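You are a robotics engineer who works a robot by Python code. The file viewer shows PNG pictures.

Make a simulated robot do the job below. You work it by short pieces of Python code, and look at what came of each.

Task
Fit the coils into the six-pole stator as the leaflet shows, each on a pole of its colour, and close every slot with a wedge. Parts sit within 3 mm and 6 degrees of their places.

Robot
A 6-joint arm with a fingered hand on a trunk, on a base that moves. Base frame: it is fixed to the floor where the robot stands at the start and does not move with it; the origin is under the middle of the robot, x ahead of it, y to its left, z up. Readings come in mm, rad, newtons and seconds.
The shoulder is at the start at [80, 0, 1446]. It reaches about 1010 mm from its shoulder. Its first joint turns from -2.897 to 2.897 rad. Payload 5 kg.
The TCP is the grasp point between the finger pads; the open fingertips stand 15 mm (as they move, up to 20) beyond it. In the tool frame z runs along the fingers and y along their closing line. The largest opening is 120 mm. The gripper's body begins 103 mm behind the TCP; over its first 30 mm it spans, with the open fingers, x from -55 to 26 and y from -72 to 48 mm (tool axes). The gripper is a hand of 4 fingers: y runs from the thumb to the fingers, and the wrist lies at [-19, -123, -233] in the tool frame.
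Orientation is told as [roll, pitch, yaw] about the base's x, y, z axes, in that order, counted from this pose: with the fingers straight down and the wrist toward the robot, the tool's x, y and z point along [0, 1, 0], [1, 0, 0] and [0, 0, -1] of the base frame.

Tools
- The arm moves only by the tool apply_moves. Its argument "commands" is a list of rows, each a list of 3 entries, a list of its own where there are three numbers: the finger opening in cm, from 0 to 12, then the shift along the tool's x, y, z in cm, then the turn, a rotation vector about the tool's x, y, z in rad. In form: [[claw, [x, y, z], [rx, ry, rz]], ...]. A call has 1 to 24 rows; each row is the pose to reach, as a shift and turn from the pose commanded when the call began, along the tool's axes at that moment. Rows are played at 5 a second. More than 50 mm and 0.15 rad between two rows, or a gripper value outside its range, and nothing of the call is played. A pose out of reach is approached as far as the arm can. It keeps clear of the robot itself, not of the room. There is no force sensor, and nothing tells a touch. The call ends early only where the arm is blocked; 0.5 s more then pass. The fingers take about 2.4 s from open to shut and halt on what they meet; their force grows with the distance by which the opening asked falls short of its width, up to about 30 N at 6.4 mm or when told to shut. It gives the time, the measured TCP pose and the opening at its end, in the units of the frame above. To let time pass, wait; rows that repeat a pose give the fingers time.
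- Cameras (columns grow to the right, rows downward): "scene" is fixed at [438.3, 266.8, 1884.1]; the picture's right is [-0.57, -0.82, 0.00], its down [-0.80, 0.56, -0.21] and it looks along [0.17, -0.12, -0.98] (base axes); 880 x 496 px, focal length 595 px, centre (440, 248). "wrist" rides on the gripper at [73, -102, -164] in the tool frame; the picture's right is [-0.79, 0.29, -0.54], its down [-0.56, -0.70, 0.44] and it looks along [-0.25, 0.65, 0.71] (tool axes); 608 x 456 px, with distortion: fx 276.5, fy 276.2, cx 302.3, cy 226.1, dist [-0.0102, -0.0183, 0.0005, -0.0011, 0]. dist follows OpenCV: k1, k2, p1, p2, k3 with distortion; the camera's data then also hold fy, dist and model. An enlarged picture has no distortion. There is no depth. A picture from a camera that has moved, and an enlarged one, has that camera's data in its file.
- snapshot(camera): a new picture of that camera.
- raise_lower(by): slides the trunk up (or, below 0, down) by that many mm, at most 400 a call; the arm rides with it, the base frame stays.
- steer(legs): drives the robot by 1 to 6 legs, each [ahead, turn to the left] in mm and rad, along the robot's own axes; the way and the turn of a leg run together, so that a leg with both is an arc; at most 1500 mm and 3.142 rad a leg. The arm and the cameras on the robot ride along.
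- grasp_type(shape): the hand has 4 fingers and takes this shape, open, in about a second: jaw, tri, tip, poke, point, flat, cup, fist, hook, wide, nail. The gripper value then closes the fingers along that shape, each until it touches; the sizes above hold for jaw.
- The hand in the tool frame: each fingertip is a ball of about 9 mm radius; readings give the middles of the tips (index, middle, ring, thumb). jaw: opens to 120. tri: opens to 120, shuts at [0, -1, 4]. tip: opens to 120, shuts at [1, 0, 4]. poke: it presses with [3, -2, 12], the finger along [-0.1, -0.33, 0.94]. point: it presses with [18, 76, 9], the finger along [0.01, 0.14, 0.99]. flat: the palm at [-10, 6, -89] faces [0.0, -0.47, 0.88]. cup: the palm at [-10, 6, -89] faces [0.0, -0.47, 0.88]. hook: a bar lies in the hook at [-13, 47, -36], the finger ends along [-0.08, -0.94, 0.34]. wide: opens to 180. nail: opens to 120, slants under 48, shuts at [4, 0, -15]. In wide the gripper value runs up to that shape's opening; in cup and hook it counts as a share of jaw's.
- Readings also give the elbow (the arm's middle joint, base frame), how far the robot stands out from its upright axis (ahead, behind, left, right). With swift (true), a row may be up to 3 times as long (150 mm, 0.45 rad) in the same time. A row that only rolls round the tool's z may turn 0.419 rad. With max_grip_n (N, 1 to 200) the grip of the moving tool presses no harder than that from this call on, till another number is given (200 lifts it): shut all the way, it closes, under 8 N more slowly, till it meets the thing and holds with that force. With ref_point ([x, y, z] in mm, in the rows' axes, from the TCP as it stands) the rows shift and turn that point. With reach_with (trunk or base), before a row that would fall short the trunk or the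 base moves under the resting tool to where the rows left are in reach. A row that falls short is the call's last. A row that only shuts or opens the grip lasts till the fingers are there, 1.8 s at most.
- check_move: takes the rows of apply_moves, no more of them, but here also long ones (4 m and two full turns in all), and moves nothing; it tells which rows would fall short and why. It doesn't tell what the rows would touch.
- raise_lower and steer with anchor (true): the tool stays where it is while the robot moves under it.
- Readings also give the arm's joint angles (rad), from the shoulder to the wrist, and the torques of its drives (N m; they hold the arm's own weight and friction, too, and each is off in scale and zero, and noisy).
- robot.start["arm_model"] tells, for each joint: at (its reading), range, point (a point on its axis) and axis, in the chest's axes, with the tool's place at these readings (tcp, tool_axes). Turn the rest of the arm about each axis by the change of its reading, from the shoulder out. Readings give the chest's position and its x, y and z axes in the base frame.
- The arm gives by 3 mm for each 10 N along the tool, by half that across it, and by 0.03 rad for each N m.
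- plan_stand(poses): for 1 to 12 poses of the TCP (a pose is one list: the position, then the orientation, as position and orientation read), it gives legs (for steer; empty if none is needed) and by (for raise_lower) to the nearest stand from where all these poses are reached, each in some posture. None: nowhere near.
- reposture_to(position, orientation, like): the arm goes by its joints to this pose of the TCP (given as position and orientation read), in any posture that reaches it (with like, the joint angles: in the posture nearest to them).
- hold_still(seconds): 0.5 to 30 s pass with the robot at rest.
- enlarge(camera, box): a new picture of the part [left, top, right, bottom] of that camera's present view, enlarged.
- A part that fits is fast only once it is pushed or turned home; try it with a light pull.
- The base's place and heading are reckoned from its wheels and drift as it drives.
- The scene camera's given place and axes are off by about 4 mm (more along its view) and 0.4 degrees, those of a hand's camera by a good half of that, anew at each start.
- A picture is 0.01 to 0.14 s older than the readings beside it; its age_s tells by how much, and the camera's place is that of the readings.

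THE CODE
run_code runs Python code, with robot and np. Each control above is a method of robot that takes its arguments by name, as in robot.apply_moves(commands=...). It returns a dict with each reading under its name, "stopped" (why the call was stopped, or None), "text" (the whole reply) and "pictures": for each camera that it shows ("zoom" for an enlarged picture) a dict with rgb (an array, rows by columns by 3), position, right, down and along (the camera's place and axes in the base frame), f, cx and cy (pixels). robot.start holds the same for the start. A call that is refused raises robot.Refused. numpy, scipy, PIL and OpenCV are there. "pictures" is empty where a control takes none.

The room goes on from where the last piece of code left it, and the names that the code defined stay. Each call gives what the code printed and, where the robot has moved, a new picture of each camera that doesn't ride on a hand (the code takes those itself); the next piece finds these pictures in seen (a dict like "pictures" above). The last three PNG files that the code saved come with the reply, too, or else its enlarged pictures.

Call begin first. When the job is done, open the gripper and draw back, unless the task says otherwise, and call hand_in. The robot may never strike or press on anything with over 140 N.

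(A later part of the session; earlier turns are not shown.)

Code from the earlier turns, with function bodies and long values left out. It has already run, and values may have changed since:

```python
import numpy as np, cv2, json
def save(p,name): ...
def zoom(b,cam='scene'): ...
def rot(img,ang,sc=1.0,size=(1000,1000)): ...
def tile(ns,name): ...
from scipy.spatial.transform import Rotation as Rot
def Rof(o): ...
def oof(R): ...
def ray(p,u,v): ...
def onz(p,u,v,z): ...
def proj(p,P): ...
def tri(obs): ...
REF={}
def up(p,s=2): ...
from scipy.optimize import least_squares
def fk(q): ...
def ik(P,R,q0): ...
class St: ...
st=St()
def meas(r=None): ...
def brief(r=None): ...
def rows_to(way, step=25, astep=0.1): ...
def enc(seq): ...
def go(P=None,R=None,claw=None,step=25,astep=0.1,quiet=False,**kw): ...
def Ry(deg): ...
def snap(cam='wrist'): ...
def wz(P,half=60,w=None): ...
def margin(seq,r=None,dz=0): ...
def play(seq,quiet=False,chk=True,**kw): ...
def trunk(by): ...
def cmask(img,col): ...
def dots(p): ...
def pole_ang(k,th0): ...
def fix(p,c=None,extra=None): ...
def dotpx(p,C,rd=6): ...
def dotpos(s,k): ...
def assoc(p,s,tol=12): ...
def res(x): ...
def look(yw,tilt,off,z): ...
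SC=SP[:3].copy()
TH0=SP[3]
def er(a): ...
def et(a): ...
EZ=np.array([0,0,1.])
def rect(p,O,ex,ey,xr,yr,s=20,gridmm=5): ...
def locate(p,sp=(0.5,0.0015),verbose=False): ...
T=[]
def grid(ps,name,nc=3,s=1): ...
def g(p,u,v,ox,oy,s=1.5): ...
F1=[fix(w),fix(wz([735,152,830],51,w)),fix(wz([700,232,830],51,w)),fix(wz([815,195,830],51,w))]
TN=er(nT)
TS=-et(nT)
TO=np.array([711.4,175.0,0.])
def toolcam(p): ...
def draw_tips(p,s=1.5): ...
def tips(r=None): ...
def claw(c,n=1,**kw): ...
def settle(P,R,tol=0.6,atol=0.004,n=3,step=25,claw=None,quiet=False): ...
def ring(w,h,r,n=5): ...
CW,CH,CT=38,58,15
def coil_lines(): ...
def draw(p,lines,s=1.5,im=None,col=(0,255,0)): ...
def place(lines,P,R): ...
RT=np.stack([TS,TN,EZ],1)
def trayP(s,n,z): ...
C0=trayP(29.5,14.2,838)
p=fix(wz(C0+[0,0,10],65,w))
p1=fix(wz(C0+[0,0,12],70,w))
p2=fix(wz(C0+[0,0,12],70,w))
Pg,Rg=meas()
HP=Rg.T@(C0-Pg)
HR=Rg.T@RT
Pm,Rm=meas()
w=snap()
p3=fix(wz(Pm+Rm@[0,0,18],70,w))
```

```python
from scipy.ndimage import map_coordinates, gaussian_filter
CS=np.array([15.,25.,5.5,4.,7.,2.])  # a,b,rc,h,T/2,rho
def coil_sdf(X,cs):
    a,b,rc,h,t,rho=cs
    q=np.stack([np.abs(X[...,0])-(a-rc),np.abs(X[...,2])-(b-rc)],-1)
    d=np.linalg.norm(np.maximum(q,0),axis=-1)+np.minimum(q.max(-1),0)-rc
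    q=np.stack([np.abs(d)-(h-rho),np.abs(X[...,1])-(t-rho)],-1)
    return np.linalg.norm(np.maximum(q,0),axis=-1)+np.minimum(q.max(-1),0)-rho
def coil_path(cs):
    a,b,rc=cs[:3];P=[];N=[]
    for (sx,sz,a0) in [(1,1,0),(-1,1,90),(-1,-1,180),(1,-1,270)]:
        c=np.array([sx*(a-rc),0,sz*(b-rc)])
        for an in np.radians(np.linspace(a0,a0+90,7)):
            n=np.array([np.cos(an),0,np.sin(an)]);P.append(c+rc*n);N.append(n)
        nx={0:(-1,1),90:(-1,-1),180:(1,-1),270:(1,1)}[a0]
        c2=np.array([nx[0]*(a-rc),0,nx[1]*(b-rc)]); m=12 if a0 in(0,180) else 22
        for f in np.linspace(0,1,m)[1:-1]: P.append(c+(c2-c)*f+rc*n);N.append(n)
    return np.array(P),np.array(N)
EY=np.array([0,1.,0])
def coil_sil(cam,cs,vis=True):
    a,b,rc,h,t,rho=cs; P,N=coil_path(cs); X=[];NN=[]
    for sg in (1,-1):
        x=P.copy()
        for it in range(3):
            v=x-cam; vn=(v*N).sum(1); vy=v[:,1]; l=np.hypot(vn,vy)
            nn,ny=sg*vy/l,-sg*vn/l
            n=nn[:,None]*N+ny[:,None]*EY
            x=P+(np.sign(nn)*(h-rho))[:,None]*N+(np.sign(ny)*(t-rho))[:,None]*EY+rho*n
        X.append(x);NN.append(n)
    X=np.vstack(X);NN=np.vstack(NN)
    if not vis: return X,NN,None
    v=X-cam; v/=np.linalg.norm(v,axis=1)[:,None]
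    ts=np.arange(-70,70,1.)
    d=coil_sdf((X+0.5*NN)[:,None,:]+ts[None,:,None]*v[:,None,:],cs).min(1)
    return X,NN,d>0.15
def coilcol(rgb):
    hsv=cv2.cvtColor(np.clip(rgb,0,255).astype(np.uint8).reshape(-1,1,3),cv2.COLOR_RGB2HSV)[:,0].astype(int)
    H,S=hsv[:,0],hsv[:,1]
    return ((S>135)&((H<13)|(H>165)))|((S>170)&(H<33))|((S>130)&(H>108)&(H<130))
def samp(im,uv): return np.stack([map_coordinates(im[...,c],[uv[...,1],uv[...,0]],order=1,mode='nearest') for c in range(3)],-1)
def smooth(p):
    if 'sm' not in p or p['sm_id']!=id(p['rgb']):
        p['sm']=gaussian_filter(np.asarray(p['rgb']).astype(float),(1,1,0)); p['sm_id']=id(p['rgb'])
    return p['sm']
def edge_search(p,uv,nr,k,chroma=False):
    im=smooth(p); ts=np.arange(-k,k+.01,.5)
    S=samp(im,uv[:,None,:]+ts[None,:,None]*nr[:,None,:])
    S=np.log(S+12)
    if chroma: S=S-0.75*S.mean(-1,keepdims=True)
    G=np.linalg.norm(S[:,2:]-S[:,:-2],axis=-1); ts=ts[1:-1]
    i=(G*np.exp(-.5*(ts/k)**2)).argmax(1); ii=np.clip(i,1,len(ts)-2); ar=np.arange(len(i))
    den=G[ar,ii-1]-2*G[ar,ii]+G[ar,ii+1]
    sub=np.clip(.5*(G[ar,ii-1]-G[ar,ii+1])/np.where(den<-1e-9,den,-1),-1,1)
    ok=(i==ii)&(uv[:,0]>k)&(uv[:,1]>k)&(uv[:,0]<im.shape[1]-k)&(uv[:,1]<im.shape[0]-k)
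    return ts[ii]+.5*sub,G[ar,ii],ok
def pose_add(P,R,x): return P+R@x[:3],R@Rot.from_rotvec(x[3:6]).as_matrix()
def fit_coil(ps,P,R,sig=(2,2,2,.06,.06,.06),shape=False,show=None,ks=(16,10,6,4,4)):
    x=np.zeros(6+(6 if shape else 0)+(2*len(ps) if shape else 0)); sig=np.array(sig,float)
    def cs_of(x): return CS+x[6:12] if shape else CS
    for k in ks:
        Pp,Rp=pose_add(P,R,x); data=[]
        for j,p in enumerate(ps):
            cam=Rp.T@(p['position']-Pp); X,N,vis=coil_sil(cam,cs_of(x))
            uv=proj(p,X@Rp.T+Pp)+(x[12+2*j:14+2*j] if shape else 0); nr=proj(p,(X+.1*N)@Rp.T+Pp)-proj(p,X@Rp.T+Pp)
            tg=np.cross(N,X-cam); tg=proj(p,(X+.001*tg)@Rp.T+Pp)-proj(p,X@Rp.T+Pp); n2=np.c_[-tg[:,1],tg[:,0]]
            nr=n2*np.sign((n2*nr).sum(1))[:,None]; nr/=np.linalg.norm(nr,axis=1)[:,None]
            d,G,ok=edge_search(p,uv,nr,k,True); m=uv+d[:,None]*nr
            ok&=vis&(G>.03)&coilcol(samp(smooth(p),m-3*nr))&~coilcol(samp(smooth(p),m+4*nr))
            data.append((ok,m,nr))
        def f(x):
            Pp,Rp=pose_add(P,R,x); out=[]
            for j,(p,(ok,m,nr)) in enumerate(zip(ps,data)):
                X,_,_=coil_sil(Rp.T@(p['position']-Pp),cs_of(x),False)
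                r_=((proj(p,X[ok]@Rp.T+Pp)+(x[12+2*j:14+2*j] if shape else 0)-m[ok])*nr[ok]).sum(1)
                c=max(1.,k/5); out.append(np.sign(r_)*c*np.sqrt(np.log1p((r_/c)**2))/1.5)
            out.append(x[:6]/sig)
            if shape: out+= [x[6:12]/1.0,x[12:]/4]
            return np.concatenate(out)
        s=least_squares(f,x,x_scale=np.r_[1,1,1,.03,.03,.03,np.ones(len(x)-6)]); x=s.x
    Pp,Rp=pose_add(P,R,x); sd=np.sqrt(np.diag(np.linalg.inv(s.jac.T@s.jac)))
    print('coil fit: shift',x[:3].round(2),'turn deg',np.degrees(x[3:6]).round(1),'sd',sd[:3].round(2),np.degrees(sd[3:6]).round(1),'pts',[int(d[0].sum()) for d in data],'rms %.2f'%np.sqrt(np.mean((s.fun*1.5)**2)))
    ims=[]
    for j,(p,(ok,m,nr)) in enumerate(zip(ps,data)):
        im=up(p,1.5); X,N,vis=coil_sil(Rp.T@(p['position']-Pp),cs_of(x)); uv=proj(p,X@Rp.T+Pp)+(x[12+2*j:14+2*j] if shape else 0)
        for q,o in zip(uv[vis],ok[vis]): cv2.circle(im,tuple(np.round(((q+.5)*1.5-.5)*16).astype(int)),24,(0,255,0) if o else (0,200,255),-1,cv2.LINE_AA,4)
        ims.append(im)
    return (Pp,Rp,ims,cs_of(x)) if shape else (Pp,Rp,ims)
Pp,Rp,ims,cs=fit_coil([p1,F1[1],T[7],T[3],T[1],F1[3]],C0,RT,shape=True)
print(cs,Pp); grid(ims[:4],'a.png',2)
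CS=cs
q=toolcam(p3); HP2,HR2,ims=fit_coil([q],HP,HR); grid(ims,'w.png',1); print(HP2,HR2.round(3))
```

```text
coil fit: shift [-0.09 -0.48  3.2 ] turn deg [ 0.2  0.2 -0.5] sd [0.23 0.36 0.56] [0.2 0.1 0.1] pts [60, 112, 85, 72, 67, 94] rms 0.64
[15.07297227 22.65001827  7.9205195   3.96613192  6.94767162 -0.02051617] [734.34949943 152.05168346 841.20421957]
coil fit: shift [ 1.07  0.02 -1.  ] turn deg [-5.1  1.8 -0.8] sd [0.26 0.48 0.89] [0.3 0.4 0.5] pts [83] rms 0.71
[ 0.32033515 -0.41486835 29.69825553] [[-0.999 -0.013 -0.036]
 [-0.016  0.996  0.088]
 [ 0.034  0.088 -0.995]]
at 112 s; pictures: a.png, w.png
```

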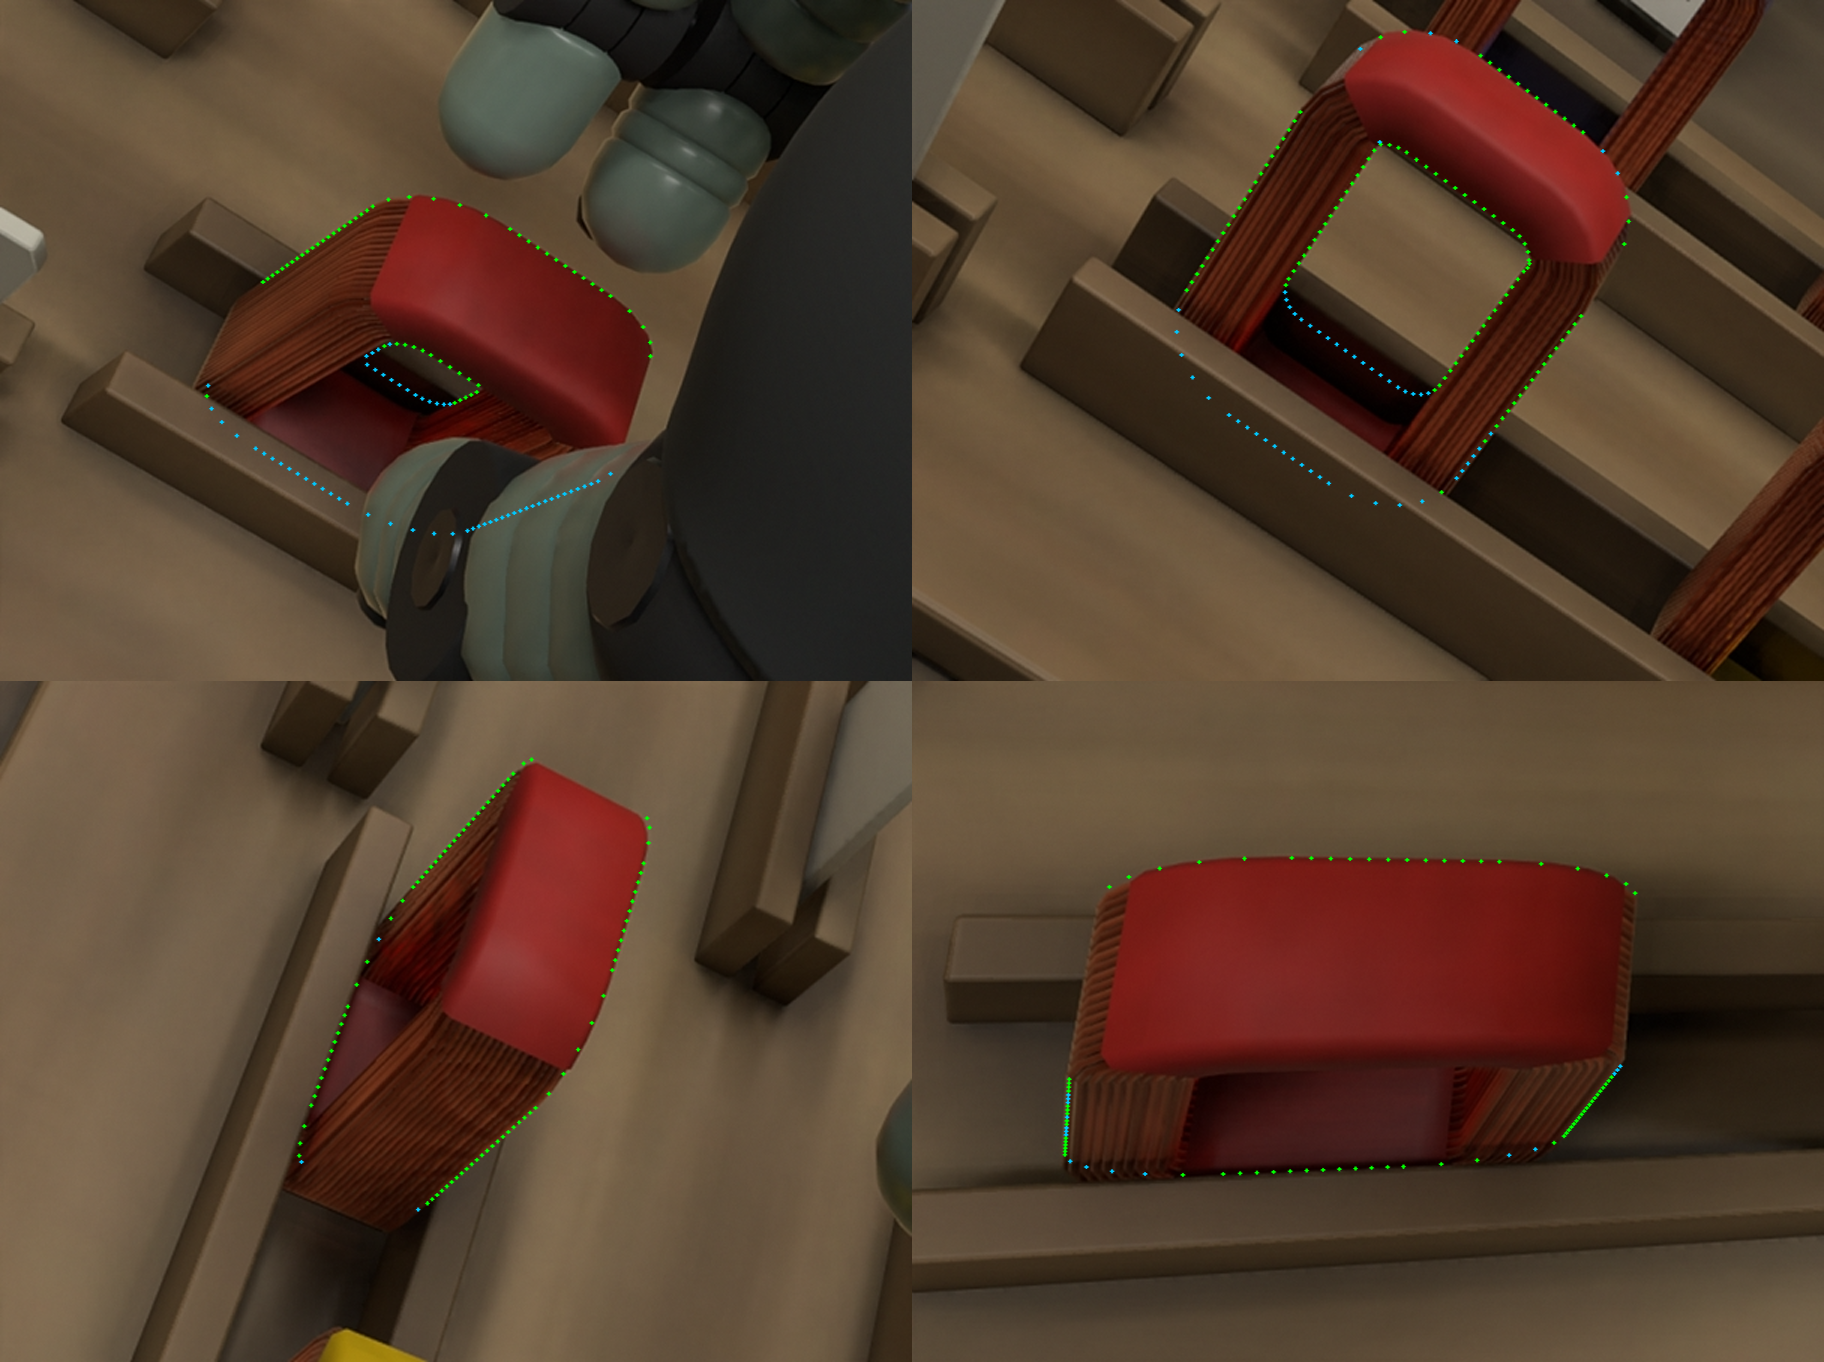

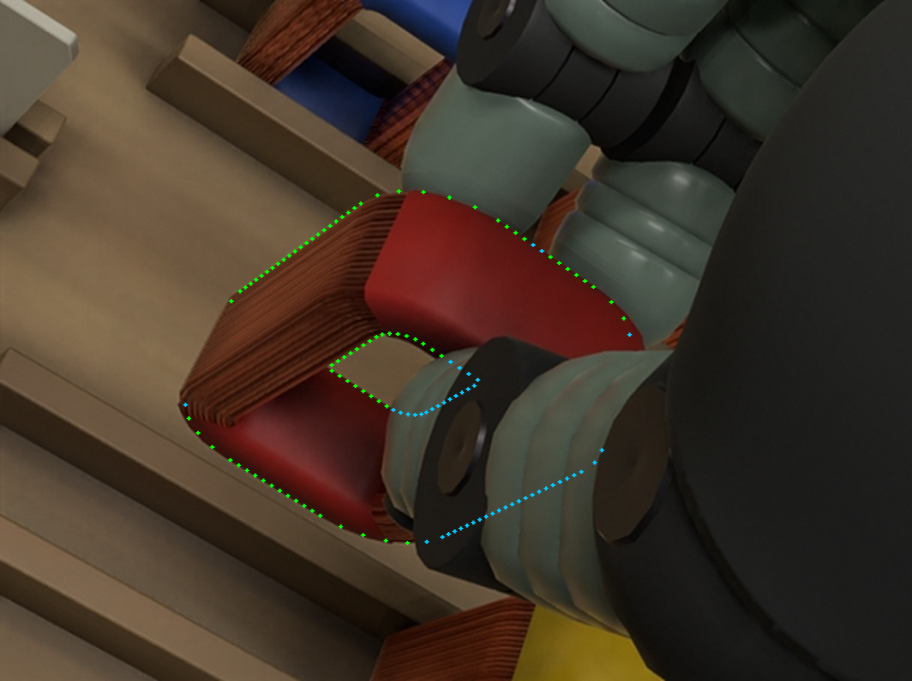

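```python
CS=np.array([15.07,25.5,7.5,4.0,7.05,0.4])
C0b=Pp+[0,0,-2.85]
_,_,i1=fit_coil([p1],C0b,RT,sig=(1,1,1,.005,.005,.01)); _,_,i2=fit_coil([F1[1]],C0b,RT,sig=(1,1,1,.005,.005,.01))
HP2,HR2,i3=fit_coil([toolcam(p3)],HP,HR); print(HP2,HR2.round(3))
_,_,i4=fit_coil([toolcam(p2)],HP,HR)
grid(i1+i2+i3+i4,'w.png',2)
```

```text
coil fit: shift [ 0.84 -0.2   0.14] turn deg [-0.   0.1 -0.3] sd [0.2  0.35 0.53] [0.3 0.2 0.4] pts [59] rms 0.53
coil fit: shift [ 0.24 -0.51  0.04] turn deg [ 0.1 -0.  -0.2] sd [0.04 0.46 0.28] [0.3 0.2 0.3] pts [97] rms 0.59
coil fit: shift [ 0.52 -1.    0.22] turn deg [-0.6 -0.4 -2. ] sd [0.24 0.43 0.81] [0.2 0.3 0.4] pts [83] rms 0.54
[ 0.86752697 -1.42883293 28.4780953 ] [[-0.999 -0.034  0.003]
 [-0.034  0.999  0.01 ]
 [-0.004  0.01  -1.   ]]
coil fit: shift [ 0.46 -1.6   0.04] turn deg [-1.1  0.7 -0.9] sd [0.29 0.56 0.98] [0.5 0.5 0.7] pts [50] rms 0.52
at 112 s; pictures: w.png
```

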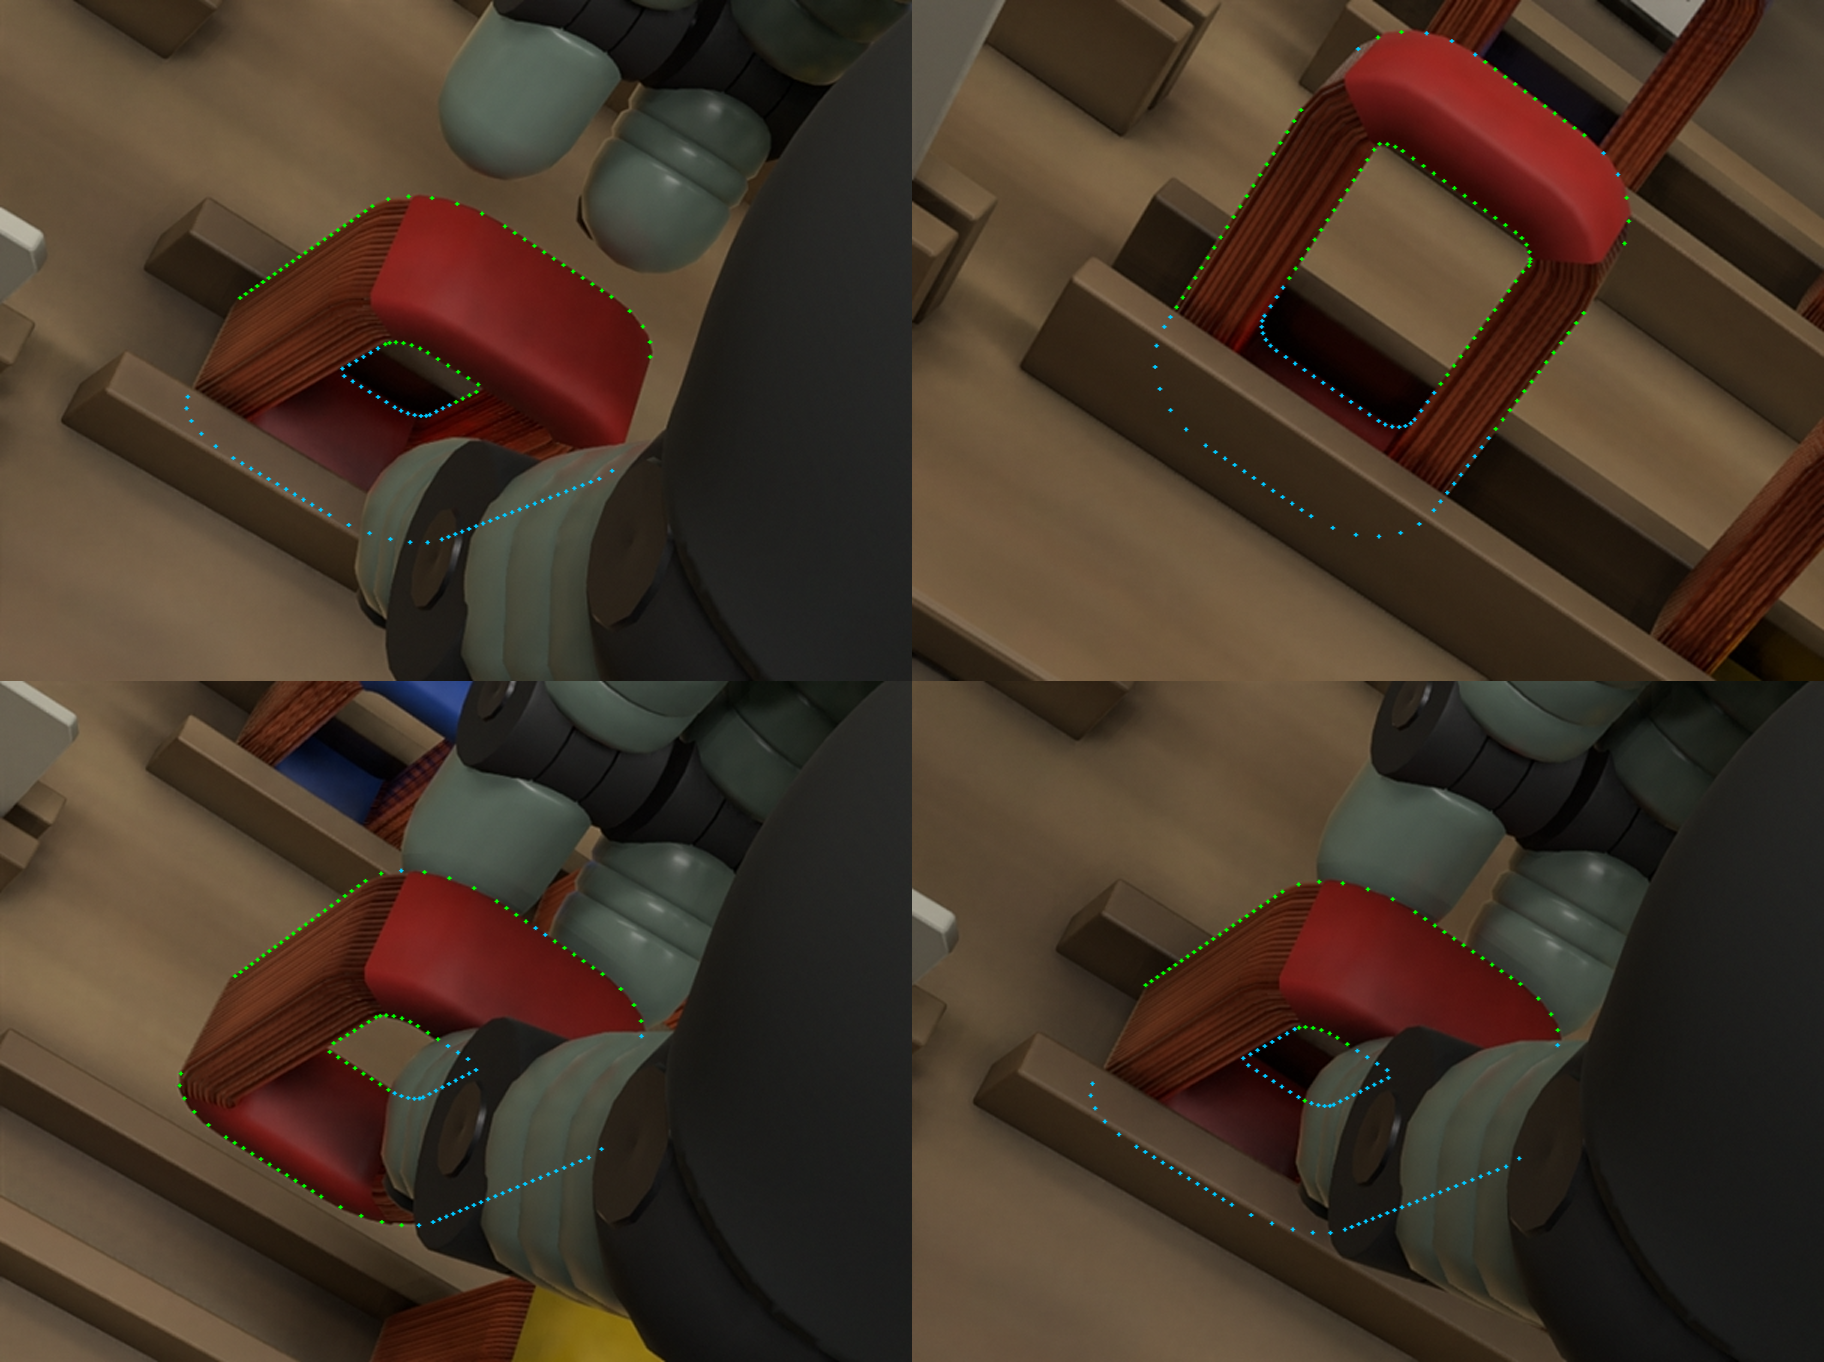

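```python
HP,HR=HP2,HR2
ZF=SC[2]-44; ZC=ZF+29.5
def coil_goal(k,r,z,t=0):
    a=pole_ang(k,TH0); sg=1 if k in (0,1,5) else -1
    y=sg*er(a); Rc=np.stack([np.cross(y,EZ),y,EZ],1)
    return SC*[1,1,0]+r*er(a)+t*et(a)+z*EZ,Rc
def tool_for(Pc,Rc):
    R=Rc@HR.T; return Pc-R@HP,R
def pole_lines(k):
    a=pole_ang(k,TH0); o=[(65,10),(47,10),(47.75,8.2),(45.1,6.6),(43.1,10),(41.5,10),(40,8.5)]
    o=o+[(r,-t) for r,t in o[::-1]]; top=np.array([SC+r*er(a)+t*et(a) for r,t in o])
    return [top]+[np.array([top[i],top[i]-30*EZ]) for i in (5,6,7,8)]
def view_stator(half=165,verbose=False):
    w=snap(); big=wz(SC,half,w); e=locate(big,verbose=verbose); return w,big,e
def check_coil(k,refit=True,name='w.png',show=True):
    """pose of the held coil against pole k, from the pictures"""
    global HP,HR
    w,big,e=view_stator(verbose=True); Pm,Rm=meas()
    z=wz(Pm+Rm@[0,0,18],70,w); q=fix(z); qe=fix(q,e)
    if refit:
        hp,hr,ims=fit_coil([toolcam(q)],HP,HR,sig=(.7,.7,.7,.02,.02,.02),ks=(10,6,4,4))
    else: hp,hr,ims=HP,HR,[up(q,1.5)]
    # through the camera frame into the stator's frame
    A0=np.stack([q['right'],q['down'],q['along']],1);A1=np.stack([qe['right'],qe['down'],qe['along']],1); D=A1@A0.T
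    Pc=qe['position']+D@(Pm+Rm@hp-q['position']); Rc=D@Rm@hr
    a=pole_ang(k,TH0); d=Pc-SC; _,Rg=coil_goal(k,0,0)
    rv=Rot.from_matrix(Rc@Rg.T).as_rotvec()
    print('coil r %.1f t %.1f z %.1f (over floor) | tilt(t) %.1f roll(r) %.1f yaw %.1f deg'%(d@er(a),d@et(a),Pc[2]-ZC,*np.degrees([rv@et(a),rv@er(a),rv[2]])))
    im=draw(qe,pole_lines(k),im=ims[0],col=(255,0,255))
    if show: grid([im,up(big,1.5)],name,2)
    st.hp,st.hr=hp,hr
    return Pc,Rc,im
k=1
P,R=tool_for(*coil_goal(k,29,ZC+75)); go(P,R,step=25,astep=.08)
P,R=tool_for(*coil_goal(k,29,ZC+50)); settle(P,R,step=10)
Pc,Rc,_=check_coil(k)
```

```text
t 116.3 pos [660.9, 495.4, 944.6] ori [-0.001, -0.005, 1.691] open 0.0 err [0.7 2.1 0.2] [-0.0041 -0.0047  0.0032] stopped None
at [660.6 492.4 921.1] off [ 0.4 -0.9  1.7] [ 0.0009  0.0039 -0.0057] iters 2 t 119.0
dots [4, 5, 2, 3, 0] e [-0.7273  0.4755  0.2355 -0.0005 -0.0007  0.001 ] res [0.1  0.12 0.08 0.16 0.09]
coil fit: shift [0. 0. 0.] turn deg [0. 0. 0.] sd [0.7 0.7 0.7] [1.1 1.1 1.1] pts [0] rms 0.00
coil r 27.5 t 0.2 z 50.8 (over floor) | tilt(t) -0.0 roll(r) 0.3 yaw -0.4 deg
at 119 s; pictures: scene, w.png
```

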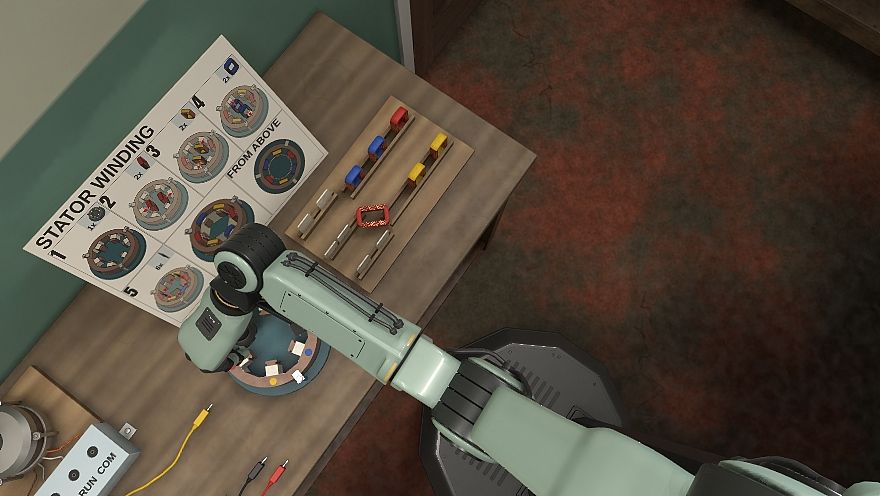

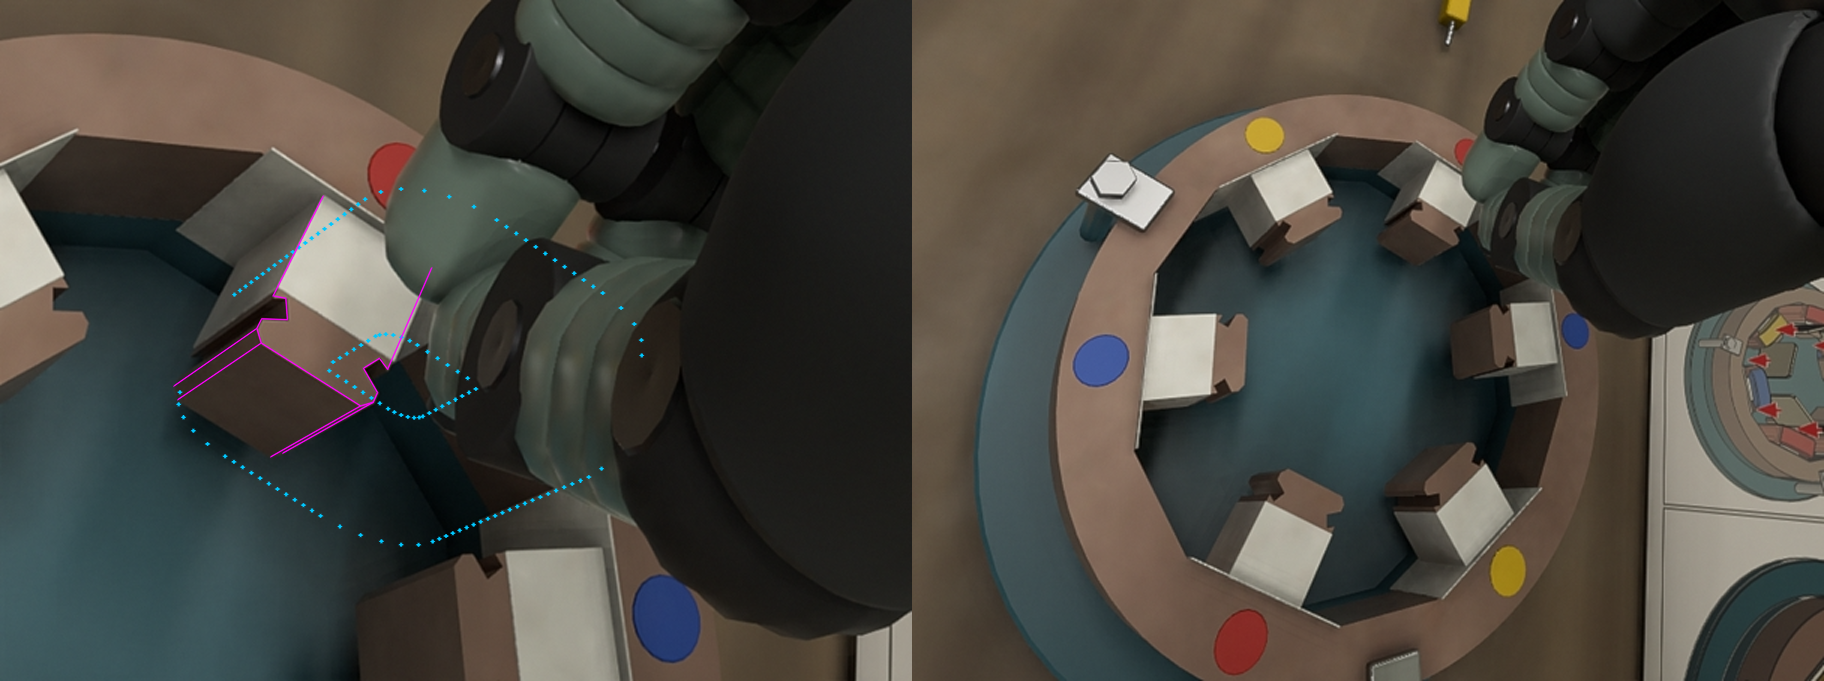

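```python
tips()
a1=zoom([345-73,237-41,345+73,237+41]); a2=zoom([385-73,205-41,385+73,205+41])
grid([a1,REF['wed']],'a.png',1,1.6); grid([a2],'b.png',1,2)
```

```text
open 0.0 gap -8.0 [[11.0, 3.6, 4.1], [-12.1, 2.8, 3.6], [-0.1, -6.8, 2.6]] t 119.0
at 119 s; pictures: a.png, b.png
```

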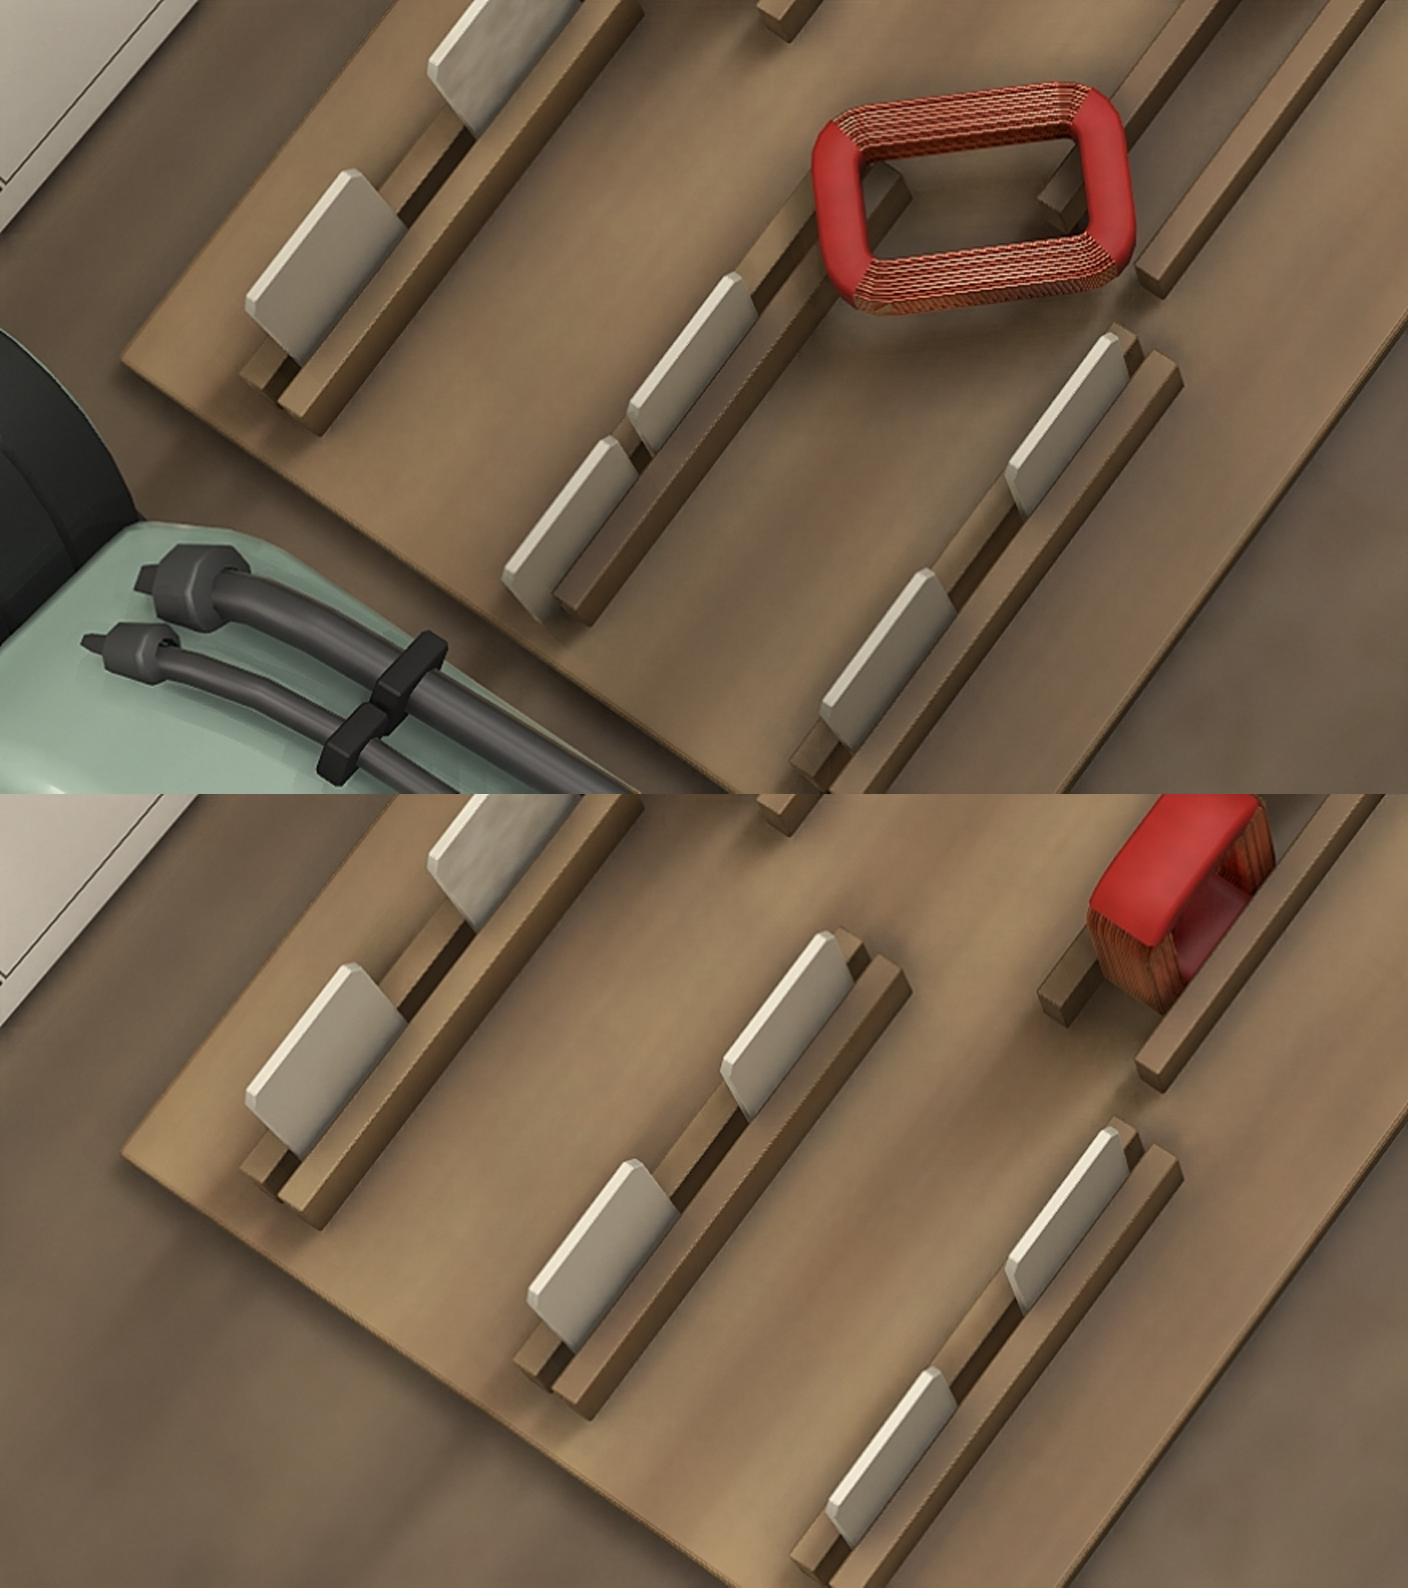

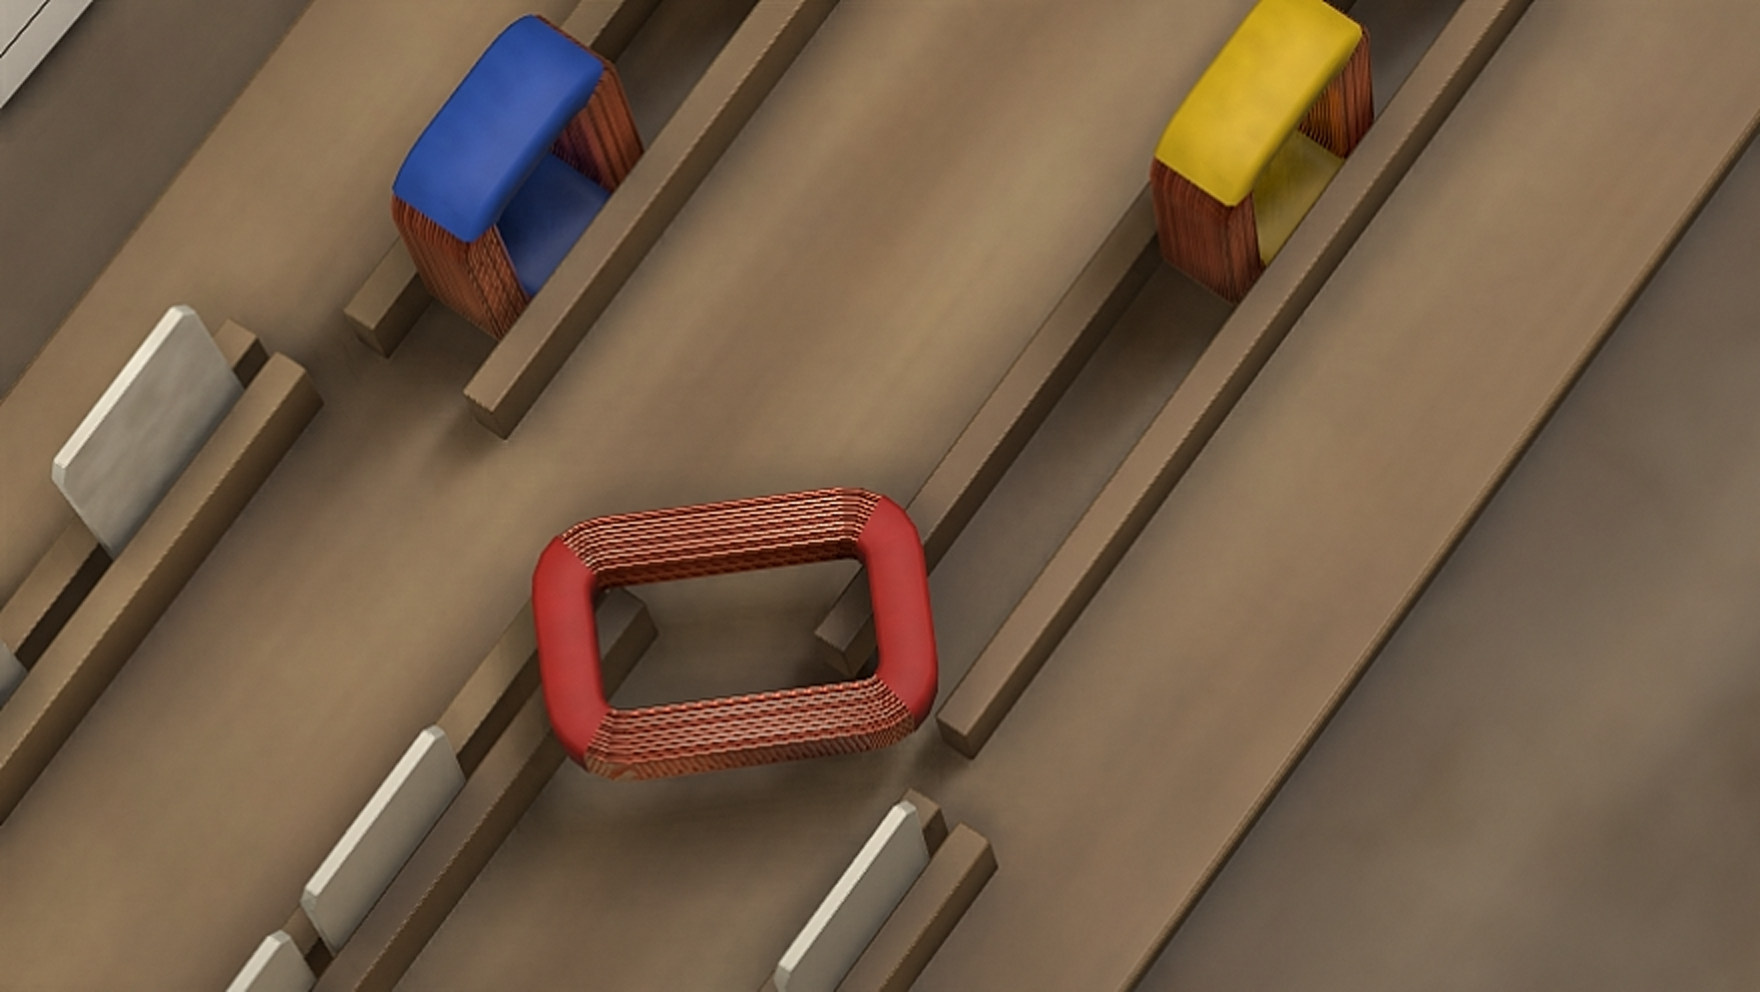

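```python
go(st.P+[0,0,40],claw=3.2)
def Rgrip(yaw,pitch=0): return Ry(yaw)@Rot.from_rotvec([np.radians(pitch),0,0]).as_matrix()
print('thumb side height change for +4 deg',(Rgrip(20,4)@[0,-16,0])[2])
C1=trayP(165.5,104.5,838.3)
go(C1+[0,0,110],Ry(20))
settle(C1+[0,0,62]-8*TN,Ry(20),n=1)
w=snap(); p=fix(wz(C1+[0,0,10],65,w))
C1b,R1b,ims=fit_coil([p],C1,RT,sig=(4,1.5,.7,.01,.01,.03),ks=(24,16,10,6,4,4)); grid(ims,'w.png',1); print(C1b)
```

```text
t 119.9 pos [659.3, 494.1, 958.4] ori [0.005, -0.014, 1.68] open 28.5 err [-0.6  1.3  0. ] [ 0.0036 -0.0002 -0.0017] stopped None
thumb side height change for +4 deg 1.1161035799060046
t 124.5 pos [866.9, 56.0, 948.4] ori [0.009, -0.003, 0.35] open 32.0 err [0.7 0.8 0.1] [0.0095 0.0003 0.0009] stopped None
at [858.   53.8 900.9] off [-0.7  1.3  0.6] [-0.004  -0.0036  0.0029] iters 0 t 125.9
coil fit: shift [ 3.65 -2.61 -0.09] turn deg [0.1 0.2 0.1] sd [0.22 0.39 0.57] [0.5 0.4 0.5] pts [53] rms 0.57
[864.99281445  50.89988338 838.21428838]
at 126 s; pictures: scene, w.png
```

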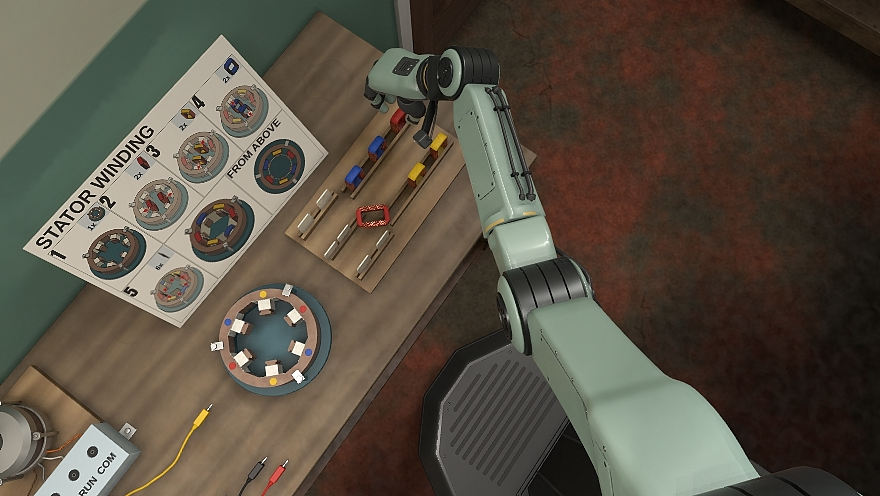

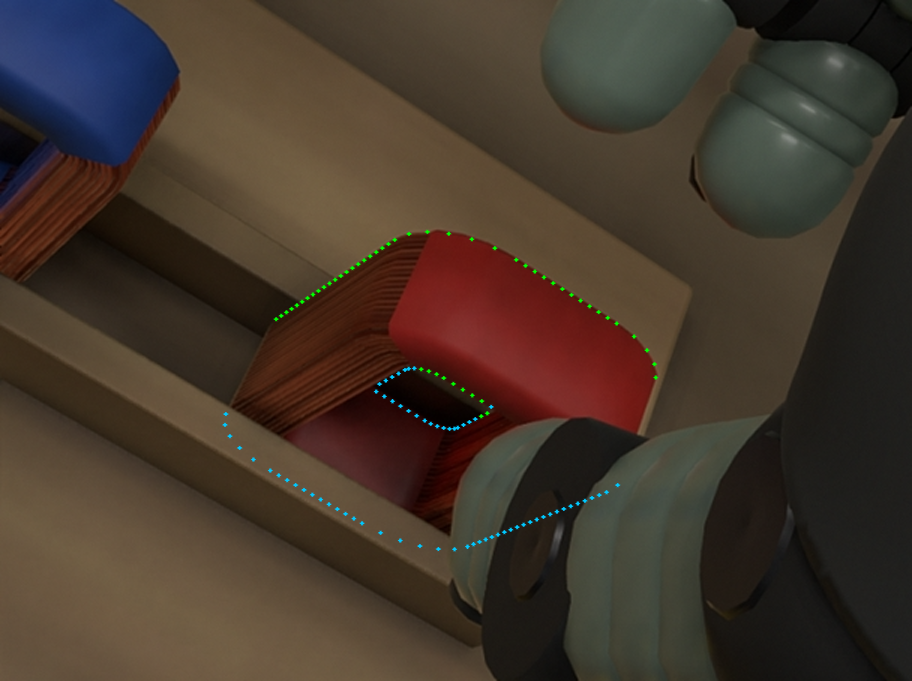

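```python
def grip_pose(C,Rc,depth=5.5,pitch=-5):
    yaw=np.degrees(np.arctan2(Rc[1,1],Rc[0,1])); R=Rgrip(yaw,pitch)
    return C+[0,0,29.5-depth]-R@[0,-1.0,3.4],R
P,R=grip_pose(C1b,R1b)
go(P+[0,0,25],R,quiet=True); settle(P,R,step=8,n=2)
claw(0.0,6,max_grip_n=12); claw(0.0,3)
Pg,Rg=meas(); HP=Rg.T@(C1b-Pg); HR=Rg.T@R1b
def inhand(sig=(2,2,2,.06,.06,.06)):
    Pm,Rm=meas(); p=fix(wz(Pm+Rm@[0,0,18],70))
    hp,hr,ims=fit_coil([toolcam(p)],HP,HR,sig=sig); tips(); return hp,hr,ims[0]
ims=[inhand()[2]]
go(st.P+[0,0,7],step=4,quiet=True); ims.append(inhand()[2])
B=st.P.copy()
for rep in range(2):
    play([(B+d*TS,st.R,0.) for d in (12,12,-12,-12,12,12,-12,-12,0,0)],quiet=True); ims.append(inhand()[2])
grid(ims,'w.png',2); print(HP,st.r['joint torques'])
```

```text
at [866.9  51.1 864.9] off [ 1.2 -0.  -0.8] [ 0.0006 -0.0016  0.0011] iters 1 t 129.4
open 9.4 gap 11.1 [[11.3, 13.0, 3.7], [-10.6, 11.3, 4.5], [-0.2, -17.0, 3.8]] t 131.6
open 9.5 gap 11.1 [[11.3, 13.0, 3.7], [-10.6, 11.3, 4.5], [-0.2, -17.0, 3.8]] t 132.3
coil fit: shift [2.49 0.15 0.7 ] turn deg [ 0.   0.2 -2.4] sd [0.34 0.74 1.06] [0.5 0.4 0.8] pts [50] rms 0.53
open 9.5 gap 11.1 [[11.3, 13.0, 3.7], [-10.6, 11.3, 4.5], [-0.2, -17.0, 3.8]] t 132.3
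coil fit: shift [ 1.87  3.29 -0.26] turn deg [ 3.2 -0.7 -4. ] sd [0.31 0.68 1.  ] [0.3 0.3 0.6] pts [77] rms 0.83
open 9.5 gap 11.1 [[11.3, 13.0, 3.7], [-10.6, 11.3, 4.5], [-0.2, -17.0, 3.8]] t 133.2
coil fit: shift [ 3.25  3.55 -1.02] turn deg [ 4.  -1.2 -2.7] sd [0.28 0.6  0.9 ] [0.3 0.3 0.5] pts [79] rms 0.79
open 9.0 gap 11.1 [[11.3, 13.0, 3.7], [-10.6, 11.3, 4.5], [-0.2, -17.0, 3.8]] t 135.3
coil fit: shift [ 1.19  3.12 -1.46] turn deg [ 4.5 -1.1 -2.6] sd [0.32 0.69 1.03] [0.3 0.3 0.6] pts [74] rms 0.73
open 9.0 gap 11.1 [[11.3, 13.0, 3.7], [-10.6, 11.3, 4.5], [-1.3, -17.0, 2.6]] t 137.8
[ 0.21301289 -4.10546569 26.42539607] [-0.79, 21.44, -0.23, 9.72, 1.16, 0.82, 0.31]
at 138 s; pictures: scene, w.png
```

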